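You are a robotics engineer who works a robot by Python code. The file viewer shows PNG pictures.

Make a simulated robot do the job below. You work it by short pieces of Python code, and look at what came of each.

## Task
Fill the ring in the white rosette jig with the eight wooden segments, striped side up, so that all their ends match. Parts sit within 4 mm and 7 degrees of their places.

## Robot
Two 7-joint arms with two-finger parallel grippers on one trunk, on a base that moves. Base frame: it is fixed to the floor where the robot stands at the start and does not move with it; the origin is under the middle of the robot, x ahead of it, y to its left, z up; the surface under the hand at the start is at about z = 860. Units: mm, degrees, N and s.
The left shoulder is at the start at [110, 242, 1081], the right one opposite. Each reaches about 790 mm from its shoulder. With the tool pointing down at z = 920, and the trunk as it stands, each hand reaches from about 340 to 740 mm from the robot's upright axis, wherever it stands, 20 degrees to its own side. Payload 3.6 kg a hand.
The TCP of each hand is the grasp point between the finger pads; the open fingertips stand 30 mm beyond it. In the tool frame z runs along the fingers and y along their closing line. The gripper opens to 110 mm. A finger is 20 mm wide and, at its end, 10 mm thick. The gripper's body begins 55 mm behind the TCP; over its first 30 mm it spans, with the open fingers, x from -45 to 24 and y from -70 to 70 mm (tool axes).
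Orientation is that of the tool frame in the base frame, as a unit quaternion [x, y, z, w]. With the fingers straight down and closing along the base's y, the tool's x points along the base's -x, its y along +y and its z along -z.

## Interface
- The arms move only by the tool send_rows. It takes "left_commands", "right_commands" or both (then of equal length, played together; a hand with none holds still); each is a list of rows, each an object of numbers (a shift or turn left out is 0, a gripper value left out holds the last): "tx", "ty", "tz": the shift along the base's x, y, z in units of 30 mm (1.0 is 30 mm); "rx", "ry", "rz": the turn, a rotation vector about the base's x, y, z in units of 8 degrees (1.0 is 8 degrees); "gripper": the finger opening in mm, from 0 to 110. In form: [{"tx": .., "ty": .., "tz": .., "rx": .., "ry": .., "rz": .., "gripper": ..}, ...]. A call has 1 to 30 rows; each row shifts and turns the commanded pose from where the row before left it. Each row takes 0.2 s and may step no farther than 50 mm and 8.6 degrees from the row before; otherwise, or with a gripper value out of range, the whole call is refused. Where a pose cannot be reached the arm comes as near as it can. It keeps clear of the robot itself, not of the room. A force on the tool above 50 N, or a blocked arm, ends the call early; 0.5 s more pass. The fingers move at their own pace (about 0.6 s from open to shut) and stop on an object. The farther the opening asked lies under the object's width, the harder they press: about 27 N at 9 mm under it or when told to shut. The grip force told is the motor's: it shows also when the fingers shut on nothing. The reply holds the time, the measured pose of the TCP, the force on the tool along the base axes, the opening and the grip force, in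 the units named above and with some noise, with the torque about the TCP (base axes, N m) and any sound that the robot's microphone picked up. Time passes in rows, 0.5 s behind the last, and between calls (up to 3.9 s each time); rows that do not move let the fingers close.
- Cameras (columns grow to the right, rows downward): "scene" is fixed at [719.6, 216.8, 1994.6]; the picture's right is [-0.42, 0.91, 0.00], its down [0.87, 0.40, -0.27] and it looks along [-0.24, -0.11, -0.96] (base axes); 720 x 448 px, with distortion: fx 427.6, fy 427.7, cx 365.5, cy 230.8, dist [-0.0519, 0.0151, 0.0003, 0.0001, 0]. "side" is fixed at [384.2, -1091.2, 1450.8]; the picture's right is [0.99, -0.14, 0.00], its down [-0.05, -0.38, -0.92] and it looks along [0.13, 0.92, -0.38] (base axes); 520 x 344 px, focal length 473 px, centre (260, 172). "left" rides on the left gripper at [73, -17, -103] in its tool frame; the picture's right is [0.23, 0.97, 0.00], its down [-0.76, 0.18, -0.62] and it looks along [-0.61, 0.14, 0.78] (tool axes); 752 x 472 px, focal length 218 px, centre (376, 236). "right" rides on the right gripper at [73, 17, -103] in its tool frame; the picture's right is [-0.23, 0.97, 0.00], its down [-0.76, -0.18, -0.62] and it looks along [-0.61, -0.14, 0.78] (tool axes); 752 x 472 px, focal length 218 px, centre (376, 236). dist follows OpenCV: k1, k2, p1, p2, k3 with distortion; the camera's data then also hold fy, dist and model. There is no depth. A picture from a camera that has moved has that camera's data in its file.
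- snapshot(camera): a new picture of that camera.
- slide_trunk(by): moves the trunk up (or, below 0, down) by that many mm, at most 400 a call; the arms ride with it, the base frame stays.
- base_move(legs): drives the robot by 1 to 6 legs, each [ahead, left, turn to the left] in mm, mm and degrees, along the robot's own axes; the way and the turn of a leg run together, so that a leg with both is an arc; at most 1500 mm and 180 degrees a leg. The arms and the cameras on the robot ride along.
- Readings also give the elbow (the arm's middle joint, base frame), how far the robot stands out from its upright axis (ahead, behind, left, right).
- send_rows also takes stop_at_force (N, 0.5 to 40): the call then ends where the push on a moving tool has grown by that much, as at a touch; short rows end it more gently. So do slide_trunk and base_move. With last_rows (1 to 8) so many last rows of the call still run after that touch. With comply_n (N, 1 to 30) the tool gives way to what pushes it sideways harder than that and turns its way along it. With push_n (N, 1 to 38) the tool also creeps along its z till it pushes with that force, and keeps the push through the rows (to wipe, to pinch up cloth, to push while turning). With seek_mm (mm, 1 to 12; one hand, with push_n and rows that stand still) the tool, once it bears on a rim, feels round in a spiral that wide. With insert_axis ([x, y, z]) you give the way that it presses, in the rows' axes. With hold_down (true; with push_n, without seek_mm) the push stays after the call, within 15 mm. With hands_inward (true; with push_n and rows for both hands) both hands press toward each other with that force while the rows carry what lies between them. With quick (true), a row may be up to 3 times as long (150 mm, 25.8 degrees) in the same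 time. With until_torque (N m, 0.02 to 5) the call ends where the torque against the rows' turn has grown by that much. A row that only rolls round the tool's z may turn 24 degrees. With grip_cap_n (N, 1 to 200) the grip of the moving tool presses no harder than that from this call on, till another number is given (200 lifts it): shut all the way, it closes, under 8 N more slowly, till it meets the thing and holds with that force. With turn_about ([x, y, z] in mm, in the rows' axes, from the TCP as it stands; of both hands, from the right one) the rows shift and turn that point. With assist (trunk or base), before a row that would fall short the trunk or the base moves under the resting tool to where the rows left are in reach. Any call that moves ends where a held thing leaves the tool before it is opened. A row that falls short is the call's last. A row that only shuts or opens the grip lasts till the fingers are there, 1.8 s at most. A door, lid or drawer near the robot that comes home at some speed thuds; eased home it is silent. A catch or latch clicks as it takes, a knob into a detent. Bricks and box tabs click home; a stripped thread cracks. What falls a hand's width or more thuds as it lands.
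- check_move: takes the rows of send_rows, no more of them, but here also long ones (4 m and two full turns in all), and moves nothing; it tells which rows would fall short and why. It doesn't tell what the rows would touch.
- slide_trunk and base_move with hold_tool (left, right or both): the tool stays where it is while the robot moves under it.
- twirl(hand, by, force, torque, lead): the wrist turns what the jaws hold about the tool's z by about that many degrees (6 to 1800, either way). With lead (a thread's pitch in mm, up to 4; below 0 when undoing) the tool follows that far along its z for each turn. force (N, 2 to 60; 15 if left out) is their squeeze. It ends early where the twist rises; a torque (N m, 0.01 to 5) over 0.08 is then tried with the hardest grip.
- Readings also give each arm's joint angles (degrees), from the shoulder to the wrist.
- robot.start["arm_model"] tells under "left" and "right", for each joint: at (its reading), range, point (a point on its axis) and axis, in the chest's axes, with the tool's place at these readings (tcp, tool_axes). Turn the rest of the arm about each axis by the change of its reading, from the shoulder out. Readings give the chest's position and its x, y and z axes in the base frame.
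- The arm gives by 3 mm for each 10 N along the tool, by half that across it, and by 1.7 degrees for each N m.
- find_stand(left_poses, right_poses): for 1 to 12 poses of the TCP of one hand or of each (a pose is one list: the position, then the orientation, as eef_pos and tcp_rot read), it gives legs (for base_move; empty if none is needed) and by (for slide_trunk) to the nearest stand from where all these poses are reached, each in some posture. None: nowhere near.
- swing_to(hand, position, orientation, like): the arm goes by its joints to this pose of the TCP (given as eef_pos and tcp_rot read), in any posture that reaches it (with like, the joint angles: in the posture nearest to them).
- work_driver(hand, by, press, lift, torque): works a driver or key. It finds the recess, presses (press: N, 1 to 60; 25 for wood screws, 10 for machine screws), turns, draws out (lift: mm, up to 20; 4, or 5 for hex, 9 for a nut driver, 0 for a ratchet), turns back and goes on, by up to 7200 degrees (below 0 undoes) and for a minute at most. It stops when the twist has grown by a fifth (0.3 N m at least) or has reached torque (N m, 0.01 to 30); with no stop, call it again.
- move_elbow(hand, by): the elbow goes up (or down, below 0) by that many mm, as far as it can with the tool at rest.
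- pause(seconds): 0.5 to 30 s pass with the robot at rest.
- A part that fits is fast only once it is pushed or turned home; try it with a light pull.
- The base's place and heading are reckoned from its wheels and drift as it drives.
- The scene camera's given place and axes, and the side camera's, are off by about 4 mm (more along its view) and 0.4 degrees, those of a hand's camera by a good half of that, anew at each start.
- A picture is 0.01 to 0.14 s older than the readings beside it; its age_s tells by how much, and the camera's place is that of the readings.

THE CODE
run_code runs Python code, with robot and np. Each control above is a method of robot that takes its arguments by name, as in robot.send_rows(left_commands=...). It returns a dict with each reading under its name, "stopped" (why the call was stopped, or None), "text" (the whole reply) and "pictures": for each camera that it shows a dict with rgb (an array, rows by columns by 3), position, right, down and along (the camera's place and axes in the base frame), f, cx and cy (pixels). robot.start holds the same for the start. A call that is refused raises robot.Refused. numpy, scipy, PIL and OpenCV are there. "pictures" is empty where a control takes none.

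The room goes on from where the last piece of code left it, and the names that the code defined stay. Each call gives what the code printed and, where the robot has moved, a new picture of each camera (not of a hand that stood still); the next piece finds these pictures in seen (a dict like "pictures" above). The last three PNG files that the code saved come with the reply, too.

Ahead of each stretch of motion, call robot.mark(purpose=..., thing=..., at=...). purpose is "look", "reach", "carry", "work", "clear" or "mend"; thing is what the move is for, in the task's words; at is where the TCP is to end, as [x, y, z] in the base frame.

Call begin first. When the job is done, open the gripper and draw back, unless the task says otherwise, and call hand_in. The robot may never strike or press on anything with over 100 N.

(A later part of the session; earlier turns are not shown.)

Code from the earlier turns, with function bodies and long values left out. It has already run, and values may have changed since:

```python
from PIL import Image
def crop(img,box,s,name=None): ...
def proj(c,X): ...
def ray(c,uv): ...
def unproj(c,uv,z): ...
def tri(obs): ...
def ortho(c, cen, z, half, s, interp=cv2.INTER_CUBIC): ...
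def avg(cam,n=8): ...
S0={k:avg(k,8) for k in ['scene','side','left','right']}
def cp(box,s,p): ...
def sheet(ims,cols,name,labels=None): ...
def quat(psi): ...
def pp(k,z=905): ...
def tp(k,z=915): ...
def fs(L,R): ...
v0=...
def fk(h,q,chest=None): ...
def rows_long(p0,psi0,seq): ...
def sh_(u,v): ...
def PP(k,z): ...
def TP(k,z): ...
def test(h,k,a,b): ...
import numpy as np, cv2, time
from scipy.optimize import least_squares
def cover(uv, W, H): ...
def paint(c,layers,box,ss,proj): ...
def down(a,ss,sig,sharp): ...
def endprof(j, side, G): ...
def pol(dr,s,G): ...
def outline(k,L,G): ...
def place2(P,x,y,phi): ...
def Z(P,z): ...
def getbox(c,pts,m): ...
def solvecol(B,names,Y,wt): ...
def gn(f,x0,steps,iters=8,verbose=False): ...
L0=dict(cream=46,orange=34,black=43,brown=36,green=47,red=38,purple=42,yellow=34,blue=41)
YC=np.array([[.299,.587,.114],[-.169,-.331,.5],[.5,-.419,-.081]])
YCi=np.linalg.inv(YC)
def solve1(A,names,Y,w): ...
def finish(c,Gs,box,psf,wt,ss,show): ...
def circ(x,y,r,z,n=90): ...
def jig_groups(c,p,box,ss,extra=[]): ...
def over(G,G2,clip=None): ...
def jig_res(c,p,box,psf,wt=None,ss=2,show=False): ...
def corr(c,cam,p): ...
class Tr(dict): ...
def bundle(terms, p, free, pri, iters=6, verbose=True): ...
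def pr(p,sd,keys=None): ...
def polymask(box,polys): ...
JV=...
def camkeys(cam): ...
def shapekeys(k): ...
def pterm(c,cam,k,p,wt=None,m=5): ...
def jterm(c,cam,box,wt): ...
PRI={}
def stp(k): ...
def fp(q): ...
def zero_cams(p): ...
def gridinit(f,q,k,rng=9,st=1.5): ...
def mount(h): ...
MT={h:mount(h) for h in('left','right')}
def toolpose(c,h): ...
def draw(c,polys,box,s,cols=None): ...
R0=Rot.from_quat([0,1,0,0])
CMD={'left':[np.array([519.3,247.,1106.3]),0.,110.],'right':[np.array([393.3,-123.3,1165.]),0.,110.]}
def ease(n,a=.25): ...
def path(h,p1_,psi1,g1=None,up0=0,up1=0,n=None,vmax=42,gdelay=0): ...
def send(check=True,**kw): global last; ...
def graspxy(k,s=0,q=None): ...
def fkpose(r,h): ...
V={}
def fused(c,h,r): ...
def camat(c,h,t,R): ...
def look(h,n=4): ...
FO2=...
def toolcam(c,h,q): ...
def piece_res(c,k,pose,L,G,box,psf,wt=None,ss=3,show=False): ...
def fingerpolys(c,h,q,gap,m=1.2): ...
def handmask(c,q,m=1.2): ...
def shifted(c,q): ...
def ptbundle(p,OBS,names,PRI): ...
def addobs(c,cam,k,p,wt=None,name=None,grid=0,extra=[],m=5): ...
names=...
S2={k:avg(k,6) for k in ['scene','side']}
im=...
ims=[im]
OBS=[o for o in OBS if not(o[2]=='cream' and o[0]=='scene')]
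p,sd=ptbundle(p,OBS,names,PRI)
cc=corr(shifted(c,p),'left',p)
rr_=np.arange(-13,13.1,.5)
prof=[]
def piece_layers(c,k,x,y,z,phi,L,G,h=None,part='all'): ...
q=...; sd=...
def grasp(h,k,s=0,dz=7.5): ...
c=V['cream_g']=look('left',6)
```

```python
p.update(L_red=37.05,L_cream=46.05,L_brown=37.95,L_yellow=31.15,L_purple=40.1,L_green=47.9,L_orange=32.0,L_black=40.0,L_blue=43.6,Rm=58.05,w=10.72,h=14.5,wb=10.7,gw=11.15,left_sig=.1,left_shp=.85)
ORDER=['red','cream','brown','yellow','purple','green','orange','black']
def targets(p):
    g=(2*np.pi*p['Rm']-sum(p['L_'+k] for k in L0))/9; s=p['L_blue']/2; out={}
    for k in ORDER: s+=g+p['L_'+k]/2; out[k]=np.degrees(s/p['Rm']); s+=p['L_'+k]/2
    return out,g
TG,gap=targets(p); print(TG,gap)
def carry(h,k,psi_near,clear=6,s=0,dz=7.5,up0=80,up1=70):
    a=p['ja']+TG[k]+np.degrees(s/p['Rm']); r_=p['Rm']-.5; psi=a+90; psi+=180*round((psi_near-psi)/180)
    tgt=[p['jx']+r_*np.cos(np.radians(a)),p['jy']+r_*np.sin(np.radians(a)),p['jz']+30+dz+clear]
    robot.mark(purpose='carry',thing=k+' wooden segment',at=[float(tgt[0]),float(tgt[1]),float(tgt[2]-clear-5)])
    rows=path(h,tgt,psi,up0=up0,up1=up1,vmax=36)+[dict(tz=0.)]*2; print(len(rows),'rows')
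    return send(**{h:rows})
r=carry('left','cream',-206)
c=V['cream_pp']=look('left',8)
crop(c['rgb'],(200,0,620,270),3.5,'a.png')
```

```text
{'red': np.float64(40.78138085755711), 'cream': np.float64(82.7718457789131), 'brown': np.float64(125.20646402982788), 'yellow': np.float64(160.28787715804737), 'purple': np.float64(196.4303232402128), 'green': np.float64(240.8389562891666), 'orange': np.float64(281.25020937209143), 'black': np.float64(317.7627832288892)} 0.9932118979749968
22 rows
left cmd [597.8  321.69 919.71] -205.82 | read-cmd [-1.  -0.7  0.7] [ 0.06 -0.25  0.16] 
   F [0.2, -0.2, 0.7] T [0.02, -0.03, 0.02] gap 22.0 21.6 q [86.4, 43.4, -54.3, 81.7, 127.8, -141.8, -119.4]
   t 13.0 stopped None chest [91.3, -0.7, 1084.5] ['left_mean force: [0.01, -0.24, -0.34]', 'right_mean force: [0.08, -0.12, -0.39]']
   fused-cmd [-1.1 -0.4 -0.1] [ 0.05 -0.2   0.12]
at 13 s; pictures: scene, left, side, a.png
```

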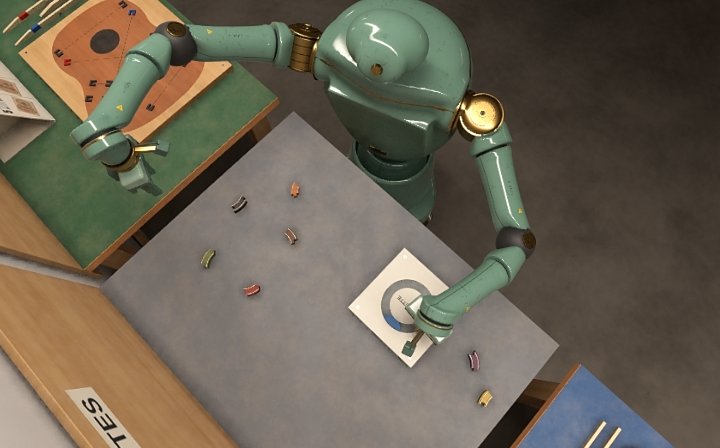

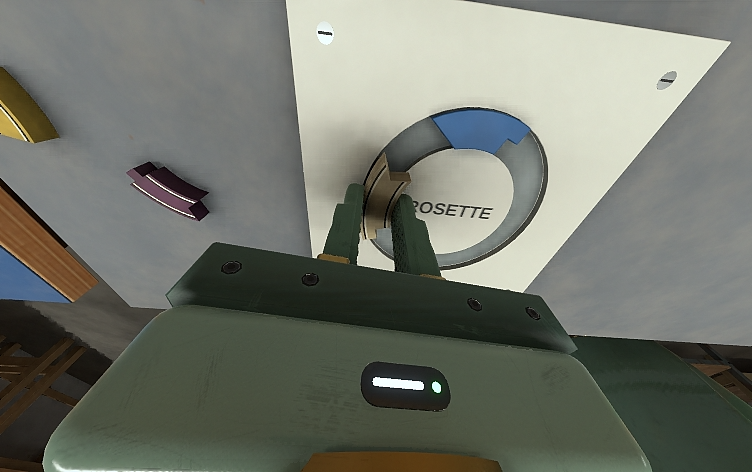

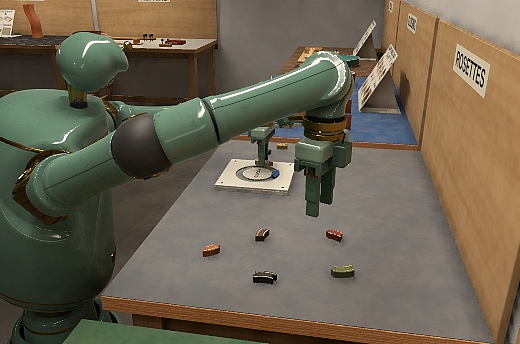

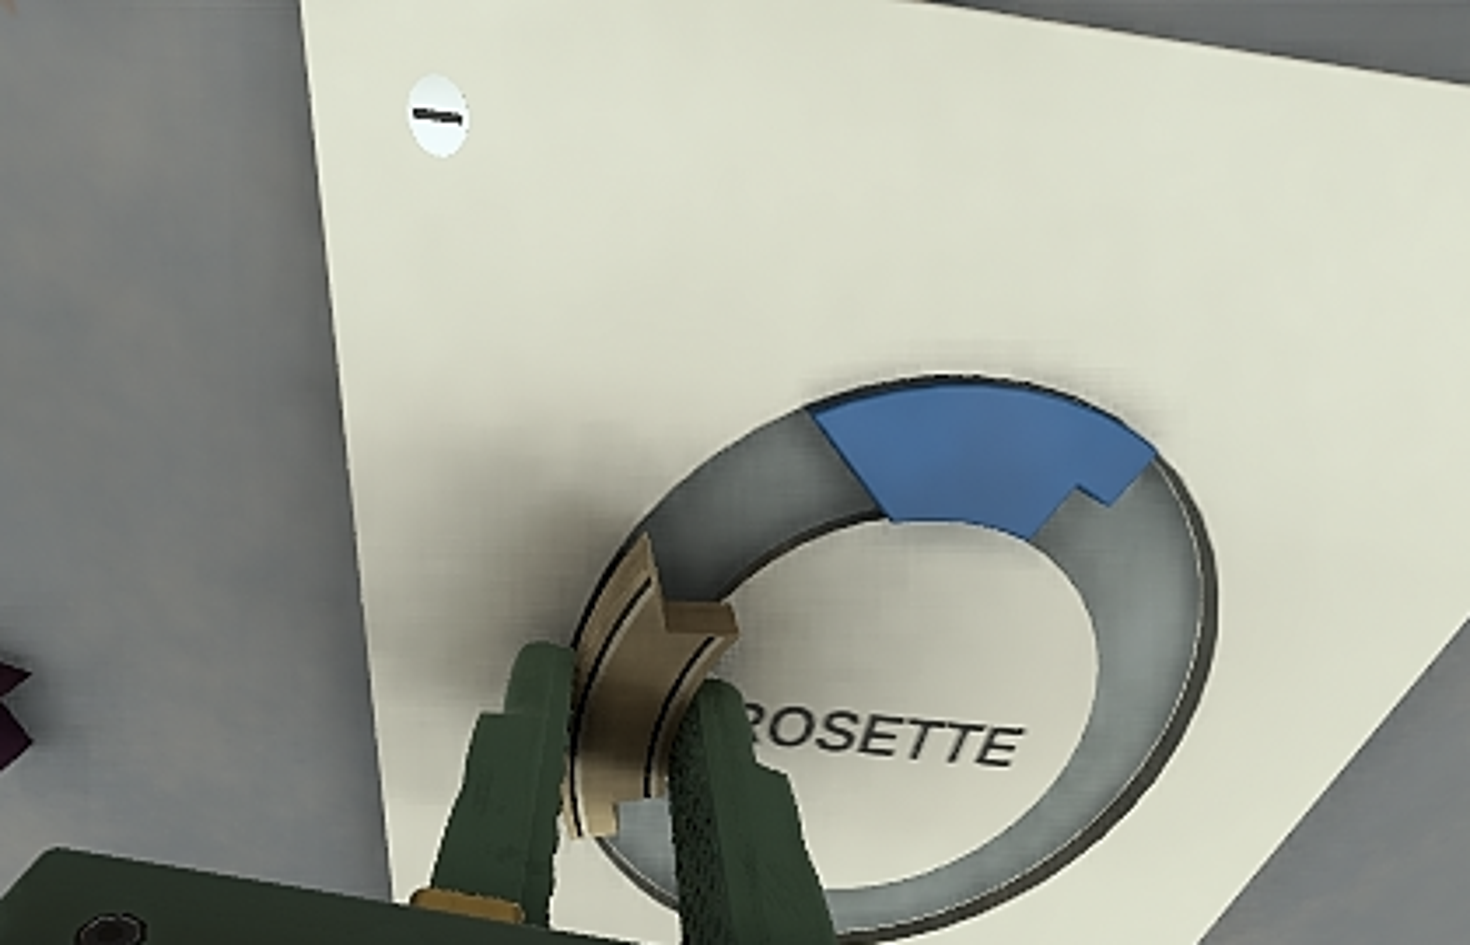

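```python
def finish(c,Gs,box,psf,wt,ss,show):
    names=list(Gs); I=c['rgb'][box[1]:box[3],box[0]:box[2]].astype(float); Y=(I@YC.T).reshape(-1,3)
    if wt is None: wt=np.ones(I.shape[:2])
    B0=[down(Gs[n],ss,abs(psf[0]),0) for n in names]
    Bb=[cv2.GaussianBlur(b,(0,0),1.0,borderType=cv2.BORDER_REPLICATE) for b in B0]
    w=wt.ravel(); m=w>0
    A0=np.stack([b.ravel()[m] for b in B0],1).astype(float); Ab=np.stack([b.ravel()[m] for b in Bb],1).astype(float)
    A=A0+psf[1]*(A0-Ab); Ym=Y[m]; wm=w[m]; il=np.ones((len(wm),1))
    L_=solve1(A,names,Ym[:,:1],wm)
    if 'h' in c:
        def sm(v):
            a=np.zeros(len(w),np.float32); a[m]=v*wm*wm; return cv2.GaussianBlur(a.reshape(wt.shape),(0,0),4.).ravel()[m]
        for _ in range(2):
            il=((sm(Ym[:,0])+2)/(np.maximum(sm((L_/il)[:,0]),0)+2))[:,None].clip(.2,3); L_=solve1(A*il,names,Ym[:,:1],wm)
    M=np.c_[L_.clip(0,255),solve1(Ab*il,names,Ym[:,1:],wm)]
    if show:
        Mi=np.zeros_like(Y); Mi[m]=M; Mi=(Mi@YCi.T).reshape(I.shape); return np.hstack([I,Mi,128+3*(I-Mi)*wt[...,None]]).clip(0,255).astype(np.uint8)
    e=((Ym-M)*wm[:,None]).ravel()
    return e/(1+(e/25)**2)**.25
def near(c,curves,wd):
    m=np.zeros(c['rgb'].shape[:2],np.uint8)
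    for P in curves: cv2.polylines(m,[np.round(proj(c,P)*16).astype(np.int32)],True,1,wd,cv2.LINE_8,4)
    return m.astype(float)
def prism_hull(c,k,x,y,z,a,q):
    _,top=piece_layers(c,k,x,y,z,a,q['L_'+k],q); return cv2.convexHull(proj(c,np.vstack([Z(top,z),Z(top,z-q['h'])])).astype(np.float32))[:,0]
def prism_mask(c,k,x,y,z,a,q,grow,h=None):
    lay,_=piece_layers(c,k,x,y,z,a,q['L_'+k],q,h); m=np.zeros(c['rgb'].shape[:2],np.uint8)
    for P,_ in lay: cv2.fillPoly(m,[np.round(proj(c,P)*16).astype(np.int32)],1,cv2.LINE_8,4)
    return cv2.dilate(m,cv2.getStructuringElement(cv2.MORPH_ELLIPSE,(2*grow+1,2*grow+1))).astype(float)
def wbox(wt,m=3):
    ys,xs=np.nonzero(wt); return (max(0,xs.min()-m),max(0,ys.min()-m),min(wt.shape[1],xs.max()+m+1),min(wt.shape[0],ys.max()+m+1))
def jigterm(c,q,hide=None):
    h=c['h']; cc=corr(c,h,q); x,y,z=q['jx'],q['jy'],q['jz']
    sq=place2(np.array([[1,1],[-1,1],[-1,-1],[1,-1]])*q['half'],x,y,q['ja']); a=np.radians(q['blue_a'])
    cur=[Z(sq,z)]+[circ(x,y,q['Rm']+s*q['gw'],z-d) for s in(-1,1) for d in(0,2.5,5)]
    wt=np.maximum(near(cc,cur,9),prism_mask(cc,'blue',x+q['Rm']*np.cos(a),y+q['Rm']*np.sin(a),z+q['hb'],q['blue_a'],q,4,10))*handmask(c,q,2.5)
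    wt*=polymask((0,0,752,472),[proj(cc,Z(place2(np.array([[7,36],[-7,36],[-7,-36],[7,-36.]]),x,y,q['ja']),z))])
    if hide is not None: wt*=1-hide
    box=wbox(wt); return jterm(c,h,box,wt[box[1]:box[3],box[0]:box[2]])
# the held piece is fitted in an upright frame that rides on the tool
F0=R0.as_matrix()
def heldterm(c,k,q,zkey='hz'):
    h=c['h']; ct=camat(c,h,np.zeros(3),F0); cc=corr(ct,h,q)
    wt=prism_mask(cc,k,q['hx'],q['hy'],q['hz'],q['ha'],q,3)*handmask(c,q,.8); box=wbox(wt); w=wt[box[1]:box[3],box[0]:box[2]]
    f=lambda s,show=False:piece_res(corr(ct,h,s),k,(s['hx'],s['hy'],s['hz'],s['ha']),s['L_'+k],s,box,(s[h+'_sig'],s[h+'_shp']),w,2,show)
    return f,set(shapekeys(k)+['hx','hy','hz','ha'])
c=V['cream_pp']; cg=V['cream_g']
q=dict(p); q.update(hx=0.,hy=-.5,hz=p['zt']+p['h']-cg['T'][2],ha=-90.)
ims=[]
for cv_ in (cg,c):
    T=heldterm(cv_,'cream',q); qq,sd=bundle([T],q,dict(hx=.05,hy=.05,ha=.05),{},12); pr(qq,sd)
    T=heldterm(cv_,'cream',qq); q3,sd=bundle([T],qq,dict(hx=.05,hy=.05,ha=.05,hz=.05),{},12); pr(q3,sd); print(q['hz'])
    ims.append(cv2.resize(T[0](qq,True),(1200,600),interpolation=cv2.INTER_NEAREST))
sheet(ims,1,'a.png')
hide=prism_mask(corr(camat(c,'left',np.zeros(3),F0),'left',p),'cream',qq['hx'],qq['hy'],qq['hz'],qq['ha'],p,4)
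t0=time.time()
T=jigterm(c,p,hide); qj,sd=bundle([T],p,{k:.05 for k in['jx','jy','jz','ja']},{},8); pr(qj,sd)
T=jigterm(c,qj,hide); qj2,sd=bundle([T],qj,{k:stp(k) for k in['jx','jy','jz','ja','left_r0','left_r1','Rm','gw','gd','blue_a','L_blue','wb','hb','a_sl','a_step']},{},8); pr(qj2,sd); print(time.time()-t0)
im=T[0](qj2,True); w_=im.shape[1]//3; Image.fromarray(cv2.resize(np.vstack([im[:,w_:2*w_],im[:,2*w_:]]),None,fx=2.5,fy=2.5,interpolation=cv2.INTER_NEAREST)).save('b.png')
crop(c['rgb'],(420,95,560,235),9,'c.png')
```

```text
it 8 rms [3.8]
hx=-0.65±0.04; hy=-0.64±0.01; ha=-90.98±0.04
it 3 rms [3.6]
hx=-0.96±0.07; hy=-0.70±0.02; ha=-90.97±0.04; hz=-22.18±0.11
-22.733509488886966
it 11 rms [6.6]
hx=-0.83±0.05; hy=-0.62±0.01; ha=-91.22±0.06
it 4 rms [6.3]
hx=-1.27±0.09; hy=-0.69±0.02; ha=-91.30±0.07; hz=-22.04±0.16
-22.733509488886966
it 7 rms [7.3]
jx=571.89±0.01; jy=270.18±0.01; jz=876.72±0.01; ja=-18.73±0.01
it 7 rms [7.3]
jx=571.89±0.01; jy=270.37±0.01; jz=876.81±0.01; ja=-18.77±0.01; left_r0=0.36±0.00; left_r1=-0.17±0.00; Rm=57.77±0.01; gw=11.26±0.01; gd=5.19±0.05; blue_a=-19.37±0.08; L_blue=44.63±0.16; wb=11.31±0.02; hb=3.07±0.14; a_sl=5.40±0.09; a_step=3.90±0.12
13.789913177490234
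at 13 s; pictures: a.png, b.png, c.png
```

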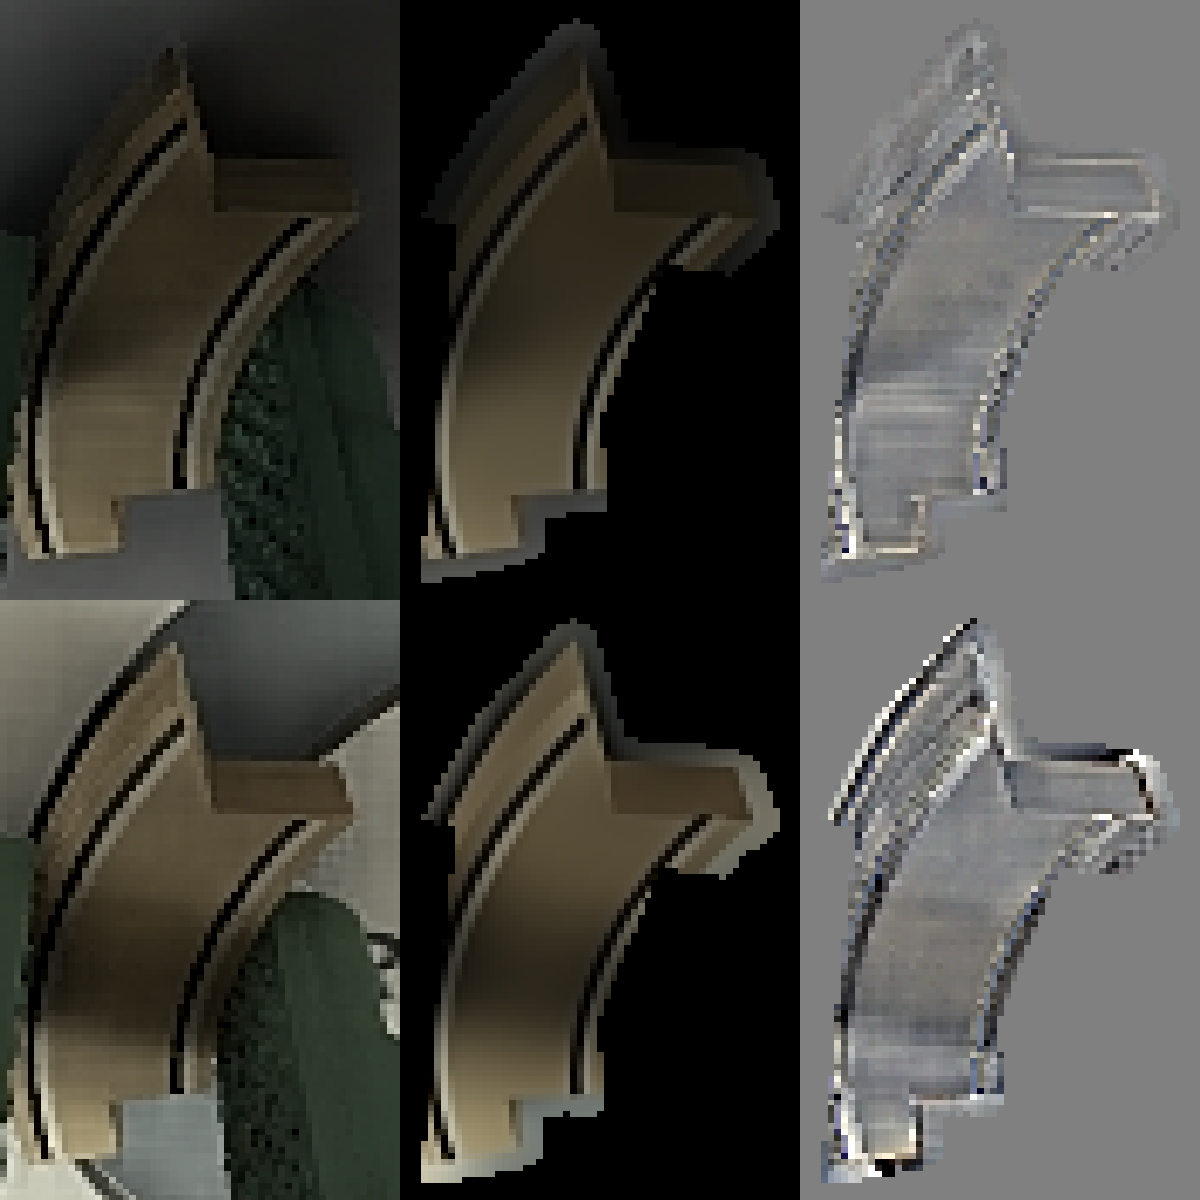

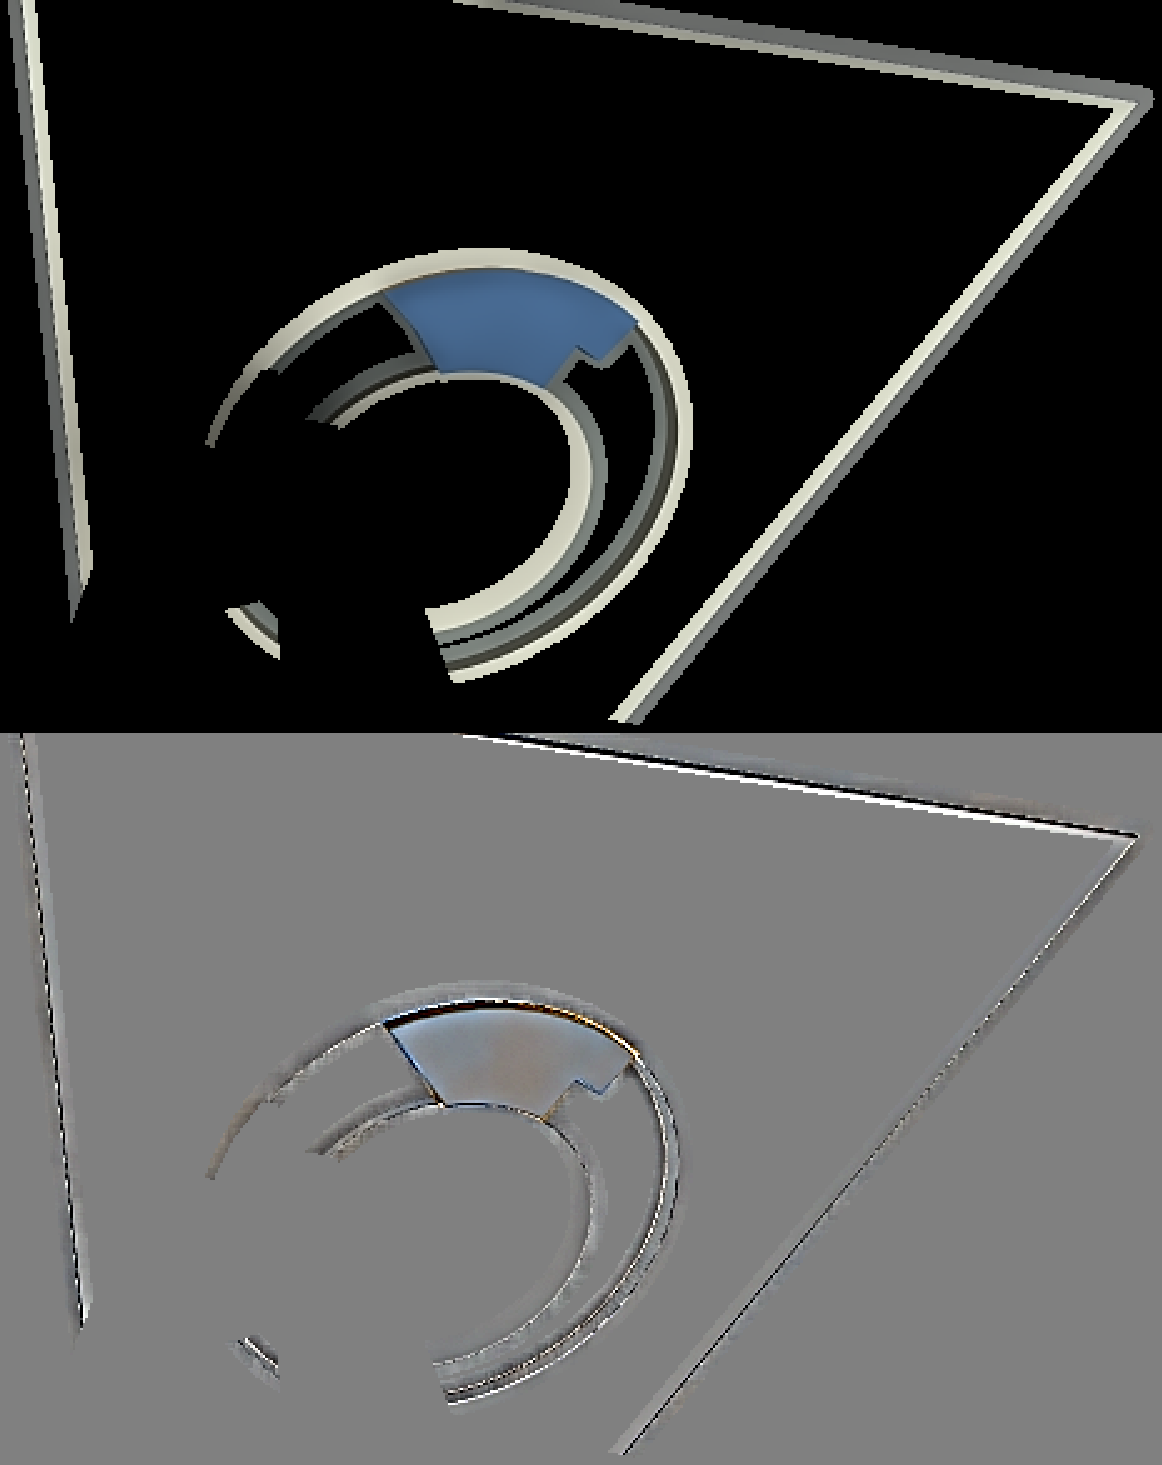

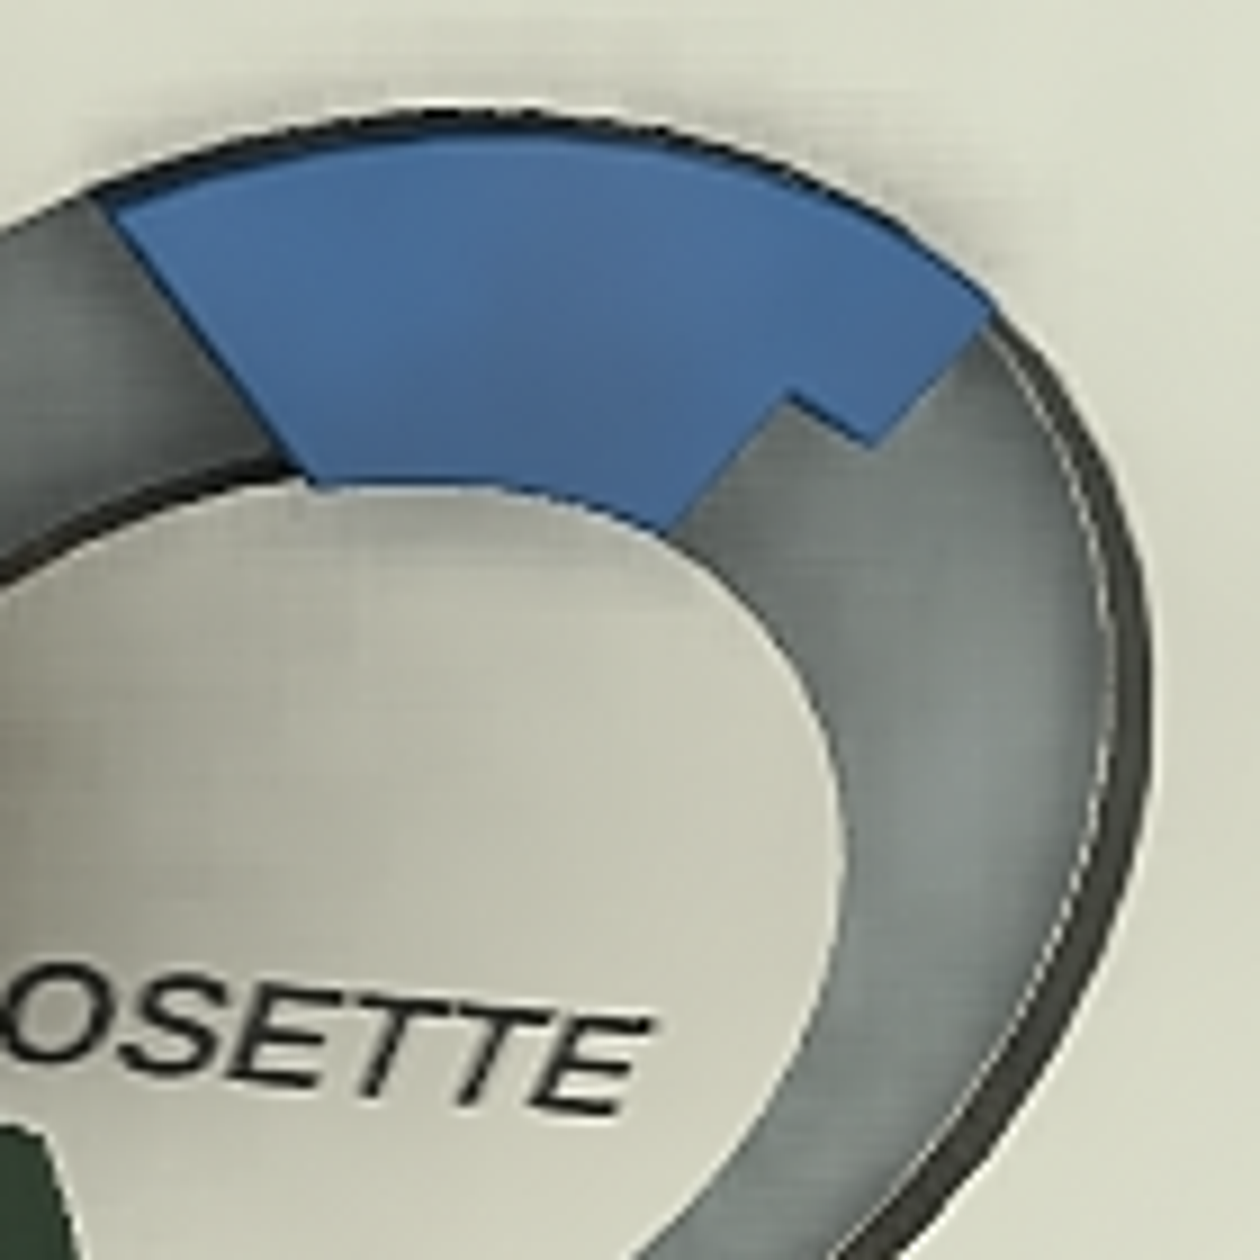

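```python
def jig_samples():
    S=[]
    for a in np.radians(np.arange(0,360,2.)):
        S.append((0,a)); S.append((1,a))
    for e in range(4):
        for t in np.arange(-104,105,4.): S.append((2+e,t))
    return np.array(S)
JS=jig_samples()
def jig_pts(q,S=JS):
    k=S[:,0].astype(int); t=S[:,1]; P=np.zeros((len(S),2)); N=P.copy()   # N points from white to dark
    for i,(r_,sg) in enumerate(((q['Ro'],-1),(q['Ri'],1))):
        m=k==i; u=np.c_[np.cos(t[m]),np.sin(t[m])]; P[m]=r_*u; N[m]=sg*u
    for e in range(4):
        m=k==2+e; n=np.array([np.cos(e*np.pi/2),np.sin(e*np.pi/2)]); P[m]=n*(q['half']+q.get(f'e{e}',0))+np.outer(t[m],[-n[1],n[0]]); N[m]=n
    return Z(place2(P,q['jx'],q['jy'],q['ja']),q['jz']),Z(place2(N,0,0,q['ja']),0)
def edges(cc,P,N,valid,rng=3.):
    Y=(cc['rgb'].astype(np.float32)@YC[0]).astype(np.float32); H,W=Y.shape
    uv=proj(cc,P); tn=proj(cc,P+np.cross([0,0,1],N)*.3)-uv; tn/=np.linalg.norm(tn,axis=1)[:,None]; n=np.c_[tn[:,1],-tn[:,0]]
    n*=np.sign(((proj(cc,P+N*.3)-uv)*n).sum(1))[:,None]
    s=np.arange(-rng-2,rng+2.01,.125); g=0; ok=((P-cc['position'])@cc['along']>10)
    for o in(-1,-.5,0,.5,1):
        U=(uv[:,None]+s[None,:,None]*n[:,None]+o*tn[:,None]).astype(np.float32).clip(-50,2000)
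        g=g+cv2.remap(Y,U[...,0],U[...,1],cv2.INTER_CUBIC)/5
        ok&=cv2.remap(valid.astype(np.float32),U[...,0],U[...,1],cv2.INTER_LINEAR).min(1)>.99
    from scipy.ndimage import gaussian_filter1d
    d=-gaussian_filter1d(g,4,axis=1,order=1)*8; dm=np.where(np.abs(s)<=rng,d,-1e9); i=dm.argmax(1); ar=np.arange(len(P))
    a,b,c_=d[ar,i-1],d[ar,i],d[ar,i+1]; off=s[i]+.125*np.clip(.5*(a-c_)/(a-2*b+c_-1e-9),-1,1)
    ok&=(b>8)&(np.abs(off)<rng-.15)
    return uv+off[:,None]*n,n,ok
def blue_mask(cc,q,g=1):
    a=np.radians(q['ja']); return prism_mask(cc,'blue',q['jx']+q['Rm']*np.cos(a),q['jy']+q['Rm']*np.sin(a),q['jz']+q['hb'],q['ja'],q,g,q['hb'])
def fitjig(c,cam,q,valid,free,pri={},rngs=(7,3,1.5),verbose=True):
    q=dict(q)
    for rng in rngs:
        cc=corr(c,cam,q); P,N=jig_pts(q); E,n,ok=edges(cc,P,N,valid*(1-blue_mask(cc,q)),rng); S=JS[ok];E=E[ok];n=n[ok]
        def res(x):
            s={**q,**dict(zip(free,x))}
            return np.r_[((proj(corr(c,cam,s),jig_pts(s,S)[0])-E)*n).sum(1)+s.get(cam+'_eb',0),[(s[k]-m)/sd*.3 for k,(m,sd) in pri.items() if k in free]]
        sol=least_squares(res,[q[k] for k in free],loss='soft_l1',f_scale=.2); q.update(zip(free,sol.x))
    e=sol.fun[:len(S)]
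    if verbose: print({k:round(float(q[k]),2) for k in free},'\n   ',[(i,int((S[:,0]==i).sum()),round(float(e[S[:,0]==i].mean()),2),round(float(e[S[:,0]==i].std()),2)) for i in range(6) if (S[:,0]==i).any()])
    return q,(c,cam,S,E,n)
p.update(Ro=69.2,Ri=46.9,hb=4.5)
valid=handmask(c,p,2)*(1-hide)
qj,e1=fitjig(c,'left',p,valid,['jx','jy','jz','ja'])
qj,e1=fitjig(c,'left',qj,valid,['jx','jy','jz','ja','left_r0','left_r1','Ro','Ri'])
qj2,e1=fitjig(c,'left',qj,valid,['jx','jy','jz','ja','left_r0','left_r1','Ro','Ri','e0','left_eb'])
v0=polymask((0,0,752,472),JV['left']); c0=[o[1] for o in OBS if o[0]=='left'][0]
_,e0=fitjig(c0,'left',p,v0,['jx','jy','jz','ja','left_r0','left_r1','Ro','Ri','e0','e2'])
v0=polymask((0,0,752,472),JV['right']); c0=[o[1] for o in OBS if o[0]=='right'][0]
_,e0r=fitjig(c0,'right',p,v0,['jx','jy','jz','ja','right_r0','right_r1','Ro','Ri'],rngs=(2,1.5))
```

```text
{'jx': 570.89, 'jy': 270.27, 'jz': 876.48, 'ja': -18.7} 
    [(0, 82, 0.11, 0.25), (1, 84, 0.14, 0.1), (2, 30, 0.17, 0.35), (3, 34, 0.01, 0.16), (5, 46, -0.09, 0.14)]
{'jx': 570.21, 'jy': 271.27, 'jz': 876.29, 'ja': -18.74, 'left_r0': -0.01, 'left_r1': -0.41, 'Ro': 69.47, 'Ri': 46.94} 
    [(0, 81, -0.03, 0.13), (1, 83, -0.01, 0.09), (2, 31, 0.03, 0.11), (3, 34, -0.06, 0.16), (5, 47, -0.02, 0.04)]
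Traceback (most recent call last):
  File "code23", line 48, in <module>
    qj2,e1=fitjig(c,'left',qj,valid,['jx','jy','jz','ja','left_r0','left_r1','Ro','Ri','e0','left_eb'])
           ~~~~~~^^^^^^^^^^^^^^^^^^^^^^^^^^^^^^^^^^^^^^^^^^^^^^^^^^^^^^^^^^^^^^^^^^^^^^^^^^^^^^^^^^^^^^
  File "code23", line 40, in fitjig
    sol=least_squares(res,[q[k] for k in free],loss='soft_l1',f_scale=.2); q.update(zip(free,sol.x))
                           ~^^^
KeyError: 'e0'
at 13 s; pictures: none, as the robot has not moved
```

```python
for d_ in (p,qj): d_.update(e0=0.,e1=0.,e2=0.,e3=0.,left_eb=0.,right_eb=0.)
qj2,e1=fitjig(c,'left',qj,valid,['jx','jy','jz','ja','left_r0','left_r1','Ro','Ri','left_eb'])
qj2,e1=fitjig(c,'left',qj,valid,['jx','jy','jz','ja','left_r0','left_r1','Ro','Ri','e0','left_eb'])
v0=polymask((0,0,752,472),JV['left']); c0=[o[1] for o in OBS if o[0]=='left'][0]
_,e0=fitjig(c0,'left',p,v0,['jx','jy','jz','ja','left_r0','left_r1','Ro','Ri','e0','e2'],rngs=(2,1.5))
_,e0=fitjig(c0,'left',p,v0,['jx','jy','jz','ja','left_r0','left_r1','Ro','Ri','left_eb'],rngs=(2,1.5))
v0=polymask((0,0,752,472),JV['right']); c0=[o[1] for o in OBS if o[0]=='right'][0]
_,e0r=fitjig(c0,'right',p,v0,['jx','jy','jz','ja','right_r0','right_r1','Ro','Ri','right_eb'],rngs=(2,1.5))
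c['id']='left_cream_pp'
ims=[]
for k in('purple','yellow'):
    q_,im=addobs(c,'left',k,p,handmask(c,p),None,3,['L_'+k,'w','h','a_tab','wt','a_v'] if k=='purple' else []); ims.append(im)
OBS.pop()
sheet(ims,1,'a.png')
```

```text
{'jx': 570.1, 'jy': 271.08, 'jz': 876.19, 'ja': -18.7, 'left_r0': -0.02, 'left_r1': -0.36, 'Ro': 69.69, 'Ri': 46.81, 'left_eb': 0.21} 
    [(0, 81, 0.0, 0.1), (1, 84, -0.0, 0.08), (2, 31, -0.0, 0.11), (3, 34, -0.01, 0.15), (5, 47, 0.01, 0.02)]
{'jx': 570.05, 'jy': 271.11, 'jz': 876.15, 'ja': -18.71, 'left_r0': -0.02, 'left_r1': -0.37, 'Ro': 69.74, 'Ri': 46.82, 'e0': 0.04, 'left_eb': 0.23} 
    [(0, 81, 0.0, 0.1), (1, 84, 0.0, 0.08), (2, 31, 0.0, 0.11), (3, 34, -0.03, 0.15), (5, 47, 0.0, 0.02)]
{'jx': 574.12, 'jy': 269.93, 'jz': 876.33, 'ja': -18.67, 'left_r0': 0.04, 'left_r1': -0.27, 'Ro': 69.52, 'Ri': 46.89, 'e0': 0.14, 'e2': 0.06} 
    [(0, 149, -0.0, 0.1), (1, 156, -0.0, 0.09), (2, 49, -0.0, 0.07), (3, 48, -0.01, 0.03), (4, 53, -0.0, 0.05), (5, 40, 0.0, 0.08)]
{'jx': 574.34, 'jy': 270.64, 'jz': 876.03, 'ja': -18.62, 'left_r0': 0.0, 'left_r1': -0.17, 'Ro': 69.8, 'Ri': 46.74, 'left_eb': 0.13} 
    [(0, 149, 0.0, 0.1), (1, 156, -0.0, 0.09), (2, 49, 0.0, 0.07), (3, 48, 0.02, 0.03), (4, 53, -0.03, 0.06), (5, 40, 0.02, 0.07)]
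{'jx': 574.77, 'jy': 270.93, 'jz': 873.88, 'ja': -18.61, 'right_r0': -0.09, 'right_r1': -0.07, 'Ro': 69.78, 'Ri': 46.73, 'right_eb': 0.29} 
    [(0, 148, 0.0, 0.08), (1, 153, -0.01, 0.07), (2, 41, 0.05, 0.11), (3, 53, -0.02, 0.04), (4, 53, -0.02, 0.08), (5, 45, 0.04, 0.04)]
it 11 rms [4.1]
purple_x=628.13±0.02; purple_y=482.81±0.04; purple_a=120.75±0.04; L_purple=40.70±0.04; w=10.70±0.02; h=14.81±0.03; a_tab=3.74±0.02; wt=4.62±0.05; a_v=3.22±0.04
yellow_x=699.13±0.02; yellow_y=538.36±0.01; yellow_a=-105.35±0.05
at 13 s; pictures: a.png
```

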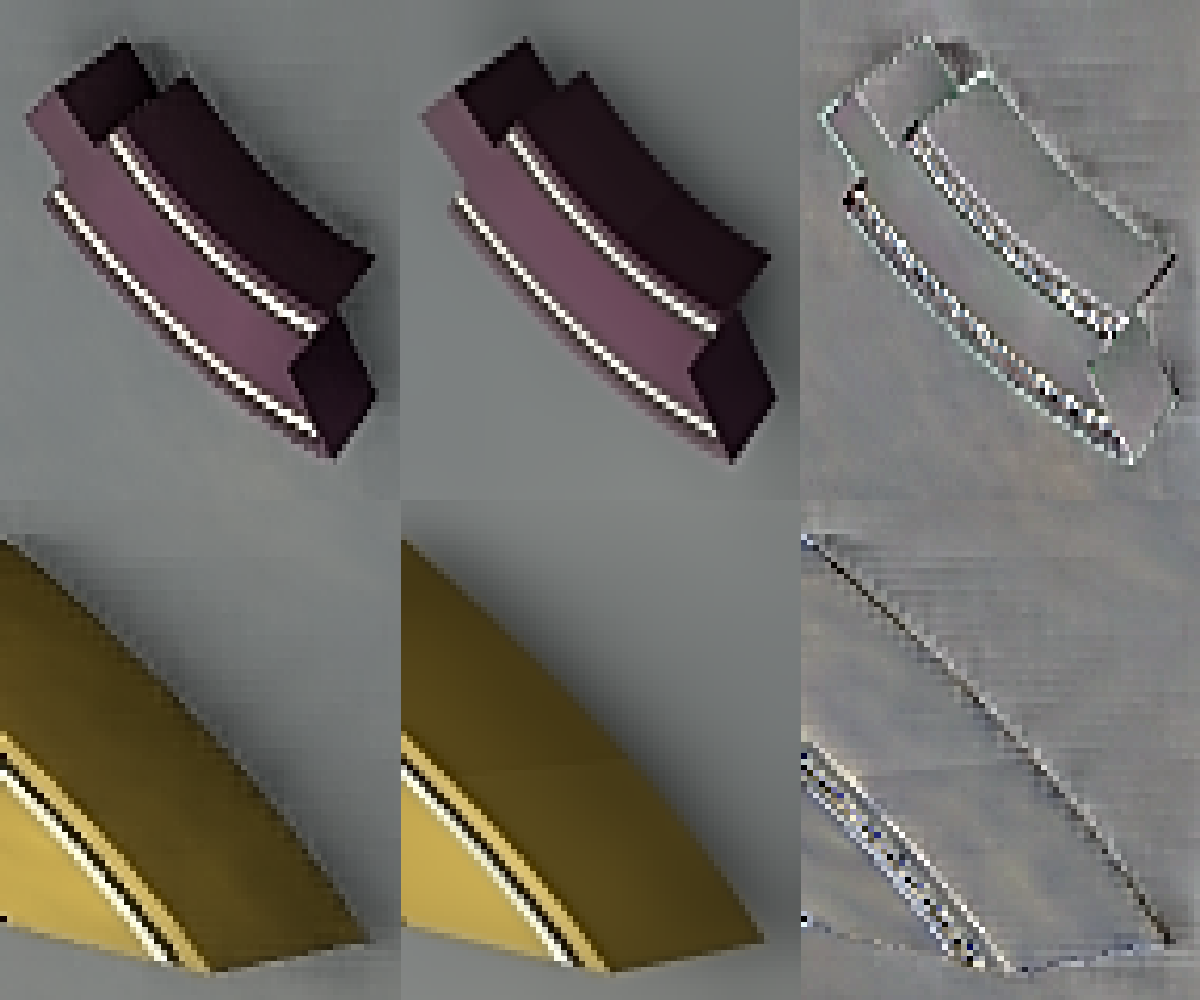

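```python
EO=[e0+('',),e0r+('',),e1+('',)]
OBS=[o for o in OBS if not(o[2]=='jig' and o[0] in MT)]
p.update(Ro=69.72,Ri=46.78,left_eb=.18,right_eb=.27)
PRI['half']=(110,1.)
def ptbundle(p,OBS,names,PRI,EO=()):
    p=dict(p); PRI=dict(PRI); names=list(names)
    for i in sorted({o[1]['id'] for o in OBS if 'id' in o[1]}|{e[0]['id'] for e in EO}):
        for j in range(6): n=f'{i}_d{j}'; p.setdefault(n,0.); PRI[n]=(0,.35 if j<3 else .06); names.append(n)
    def res(x,parts=False):
        q={**p,**dict(zip(names,x))}; R=[]; cache={}
        def get(c,cam):
            key=c.get('id',cam)
            if key not in cache: cache[key]=corr(shifted(c,q),cam,q)
            return cache[key]
        for cam,c,k,lp,uv,s in OBS:
            if k=='jig': X=Z(place2(lp*q['half']/109.7,q['jx'],q['jy'],q['ja']),q['jz'])
            else: X=Z(place2(lp,q[k+'_x'],q[k+'_y'],q[k+'_a']),q['zt']+q['h'])
            R.append(((proj(get(c,cam),X)-uv)/s).ravel())
        for c,cam,S,E,n,u in EO:
            s={**q,'jx':q['jx'+u],'jy':q['jy'+u],'ja':q['ja'+u]}
            R.append((((proj(get(c,cam),jig_pts(s,S)[0])-E)*n).sum(1)+q[cam+'_eb'])/.4)
        tc={h:toolcam(S0[h],h,q) for h in MT}
        R.append(np.concatenate([(proj(tc[h],[sx*q['fw'],sy*(g/2+q['fg']),30])-uv)/.5 for h,sx,sy,g,uv in FO2]))
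        if parts: return R
        return np.concatenate(R+[[(q[k]-PRI[k][0])/PRI[k][1] for k in names if k in PRI]])
    s=least_squares(res,[p[k] for k in names],x_scale='jac',max_nfev=10)
    print([round(float(np.sqrt(np.mean(r*r))),1) for r in res(s.x,True)])
    sd=dict(zip(names,np.sqrt(np.diag(np.linalg.inv(s.jac.T@s.jac)))))
    return {**p,**dict(zip(names,s.x))},{k:v for k,v in sd.items()}
names+=['Ro','Ri','left_eb','right_eb']
p,sd=ptbundle(p,OBS,names,PRI,EO); pr(p,sd,camkeys('left')+camkeys('right')+['jx','jy','jz','ja','half','Ro','Ri','zt','fw','fg','left_eb','right_eb']+[k for k in sd if '_d' in k])
```

```text
[0.2, 0.3, 0.3, 1.0, 0.9, 0.4, 0.3, 0.3, 0.3, 0.2, 0.5, 0.5, 0.8, 0.4, 0.4, 0.5, 0.2, 0.4, 0.7, 0.8, 0.3, 0.3, 0.3, 0.5, 0.4, 0.7, 0.4, 0.3, 0.2, 0.1, 0.5, 0.2, 0.2, 0.3, 0.7]
left_t0=-0.51±0.19; left_t1=0.58±0.22; left_t2=-2.35±0.48; left_r0=0.06±0.06; left_r1=-0.18±0.05; left_r2=-0.15±0.05; right_t0=1.54±0.26; right_t1=0.79±0.27; right_t2=-1.30±0.51; right_r0=-0.08±0.07; right_r1=0.04±0.07; right_r2=0.12±0.06; jx=571.98±0.25; jy=270.02±0.24; jz=877.84±0.51; ja=-18.54±0.05; half=109.79±0.10; Ro=69.30±0.07; Ri=46.68±0.06; zt=860.53±0.53; fw=9.64±0.11; fg=1.01±0.17; left_eb=0.06±0.04; right_eb=0.20±0.03; left_cream_pp_d0=0.25±0.33; left_cream_pp_d1=-0.23±0.28; left_cream_pp_d2=0.07±0.25; left_cream_pp_d3=0.05±0.05; left_cream_pp_d4=0.03±0.05; left_cream_pp_d5=0.01±0.04; left_cream_pre_d0=-0.01±0.30; left_cream_pre_d1=0.03±0.33; left_cream_pre_d2=-0.05±0.34; left_cream_pre_d3=0.00±0.06; left_cream_pre_d4=0.00±0.06; left_cream_pre_d5=0.00±0.06; right_1_d0=0.10±0.32; right_1_d1=0.06±0.32; right_1_d2=0.05±0.34; right_1_d3=0.01±0.06; right_1_d4=-0.02±0.06; right_1_d5=-0.00±0.06; s0left_d0=-0.21±0.30; s0left_d1=-0.13±0.26; s0left_d2=-0.32±0.26; s0left_d3=0.01±0.05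; s0left_d4=0.06±0.05; s0left_d5=0.00±0.04; s0right_d0=-0.11±0.29; s0right_d1=0.24±0.27; s0right_d2=0.24±0.31; s0right_d3=-0.02±0.05; s0right_d4=0.00±0.06; s0right_d5=0.01±0.05
at 13 s; pictures: none, as the robot has not moved
```

```python
p.update(Rm=58.,gw=11.33,h=14.6,w=10.68,a_tab=3.6,wt=4.55,L_purple=40.3)
TG,gap=targets(p); print(gap)
HELD={}
def fitheld(c,k,q0,hz=None,show=None,extra=[]):
    q=dict(p); q.update({n:q0[n] for n in('hx','hy','hz','ha')})
    for _ in range(2):
        T=heldterm(c,k,q); q,sd=bundle([T],q,dict(hx=.05,hy=.05,ha=.05),{},10,False)
    pr(q,sd); fr=dict(hx=.05,hy=.05,ha=.05,hz=.05); fr.update({e:.05 for e in extra})
    q3,sd=bundle([T],q,fr,{},10); pr(q3,sd)
    if show: Image.fromarray(cv2.resize(T[0](q,True),None,fx=6,fy=6,interpolation=cv2.INTER_NEAREST)).save(show)
    return {n:q[n] for n in('hx','hy','hz','ha')},{n:q3[n] for n in('hx','hy','hz','ha')}
PLACED={}
def ringpose(qj,rel):
    xy=place2(np.array([rel[:2]]),qj['jx'],qj['jy'],qj['ja'])[0]; return xy[0],xy[1],qj['jz']-qj['gd']+qj['h'],rel[2]+qj['ja']
def jigview(c,k=None,H=None,rngs=(6,3,1.5)):
    h=c['h']; base=handmask(c,p,2)
    if k: base=base*(1-prism_mask(corr(camat(c,h,np.zeros(3),F0),h,p),k,H['hx'],H['hy'],H['hz'],H['ha'],p,2))
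    qj=p
    for i,rg in enumerate((rngs,(1.5,))):
        v=base.copy()
        for kk,rel in PLACED.items(): v*=1-prism_mask(corr(c,h,qj),kk,*ringpose(qj,rel),qj,2-i,qj['h']-qj['gd'])
        qj,e=fitjig(c,h,qj,v,['jx','jy','jz','ja'],rngs=rg,verbose=i==1)
    return qj,e
def offset(c,k,H,qj,ds=0):
    M=c['R']@F0.T
    top=c['T']+M@np.array([H['hx'],H['hy'],H['hz']]); bot=top-M[:,2]*p['h']
    d=M@np.array([np.cos(np.radians(H['ha'])),np.sin(np.radians(H['ha'])),0]); a=np.degrees(np.arctan2(d[1],d[0]))
    at=qj['ja']+TG[k]+np.degrees(ds/p['Rm']); u=np.array([np.cos(np.radians(at)),np.sin(np.radians(at))])
    dxy=np.array([qj['jx'],qj['jy']])+p['Rm']*u-bot[:2]; da=(at-a+180)%360-180
    print(f'to go: radial {dxy@u:.2f} along {dxy@[-u[1],u[0]]:.2f} turn {da:.2f}; xy {dxy.round(2)}; bottom over plate {bot[2]-qj["jz"]:.2f}')
    return dxy,da,bot[2]-qj['jz']
H0=dict(hx=-.6,hy=-.6,hz=p['zt']+p['h']-cg['T'][2],ha=-91.); print(H0)
Hg,Hg3=fitheld(cg,'cream',H0); H,H3=fitheld(c,'cream',Hg)
qj,e=jigview(c,'cream',H)
for x in(Hg,Hg3,H,H3): offset(c,'cream',x,qj)
```

```text
0.9360830907128906
{'hx': -0.6, 'hy': -0.6, 'hz': np.float64(-21.26551914980621), 'ha': -91.0}
hx=-1.55±0.04; hy=-0.77±0.01; ha=-90.91±0.04
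it 2 rms [3.6]
hx=-1.68±0.07; hy=-0.79±0.02; ha=-90.90±0.04; hz=-21.03±0.11
hx=-1.73±0.05; hy=-0.75±0.01; ha=-91.17±0.06
it 3 rms [6.4]
hx=-1.96±0.09; hy=-0.79±0.02; ha=-91.19±0.07; hz=-20.87±0.16
{'jx': 571.76, 'jy': 270.19, 'jz': 877.85, 'ja': -18.57} 
    [(0, 83, -0.09, 0.13), (1, 84, -0.01, 0.08), (2, 31, 0.04, 0.18), (3, 34, -0.01, 0.14), (5, 46, -0.11, 0.07)]
to go: radial 0.26 along 1.75 turn 0.77; xy [-1.46  1.  ]; bottom over plate 5.93
to go: radial 0.23 along 1.88 turn 0.76; xy [-1.59  1.03]; bottom over plate 6.18
to go: radial 0.28 along 1.94 turn 1.03; xy [-1.63  1.09]; bottom over plate 5.94
to go: radial 0.24 along 2.17 turn 1.05; xy [-1.85  1.16]; bottom over plate 6.33
at 13 s; pictures: none, as the robot has not moved
```

```python
def nudge(h,dxy,da,dz,**kw):
    fr=[.6,.4,0]; fz=[.25,.4,.35]
    rows=[dict(tx=float(dxy[0]*a/30),ty=float(dxy[1]*a/30),rz=float(da*a/8),tz=float(dz*b/30)) for a,b in zip(fr,fz)]+[dict(tz=0.)]*2
    return send(**{h:rows},**kw)
r=nudge('left',[-1.62,1.08],.95,-4.7)
c=V['cream_p2']=look('left',6)
H,H3=fitheld(c,'cream',Hg); qj,e=jigview(c,'cream',H); o=offset(c,'cream',H,qj)
crop(c['rgb'],(300,100,480,270),6,'a.png')
```

```text
left cmd [596.18 322.77 915.01] -204.87 | read-cmd [-1.6 -0.7  1.1] [ 0.09 -0.14 -0.09] 
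   F [0.0, -0.5, -0.4] T [-0.01, -0.02, 0.02] gap 22.0 21.5 q [85.7, 43.7, -54.2, 82.2, 127.2, -141.2, -119.0]
   t 14.1 stopped None chest [91.3, -0.7, 1084.5] ['left_mean force: [-0.2, -0.04, -0.42]', 'right_mean force: [0.04, -0.35, 0.38]']
   fused-cmd [-1.5 -0.4  0.7] [ 0.11 -0.08 -0.07]
hx=-1.82±0.05; hy=-0.75±0.01; ha=-91.30±0.06
it 2 rms [6.2]
hx=-2.04±0.09; hy=-0.79±0.02; ha=-91.31±0.06; hz=-20.87±0.15
{'jx': 571.41, 'jy': 270.45, 'jz': 878.1, 'ja': -18.62} 
    [(0, 83, -0.07, 0.1), (1, 86, -0.05, 0.07), (2, 27, 0.02, 0.11), (3, 34, -0.04, 0.15), (5, 45, -0.03, 0.03)]
to go: radial 0.28 along 0.08 turn 0.35; xy [0.05 0.29]; bottom over plate 1.79
at 14 s; pictures: scene, left, side, a.png
```

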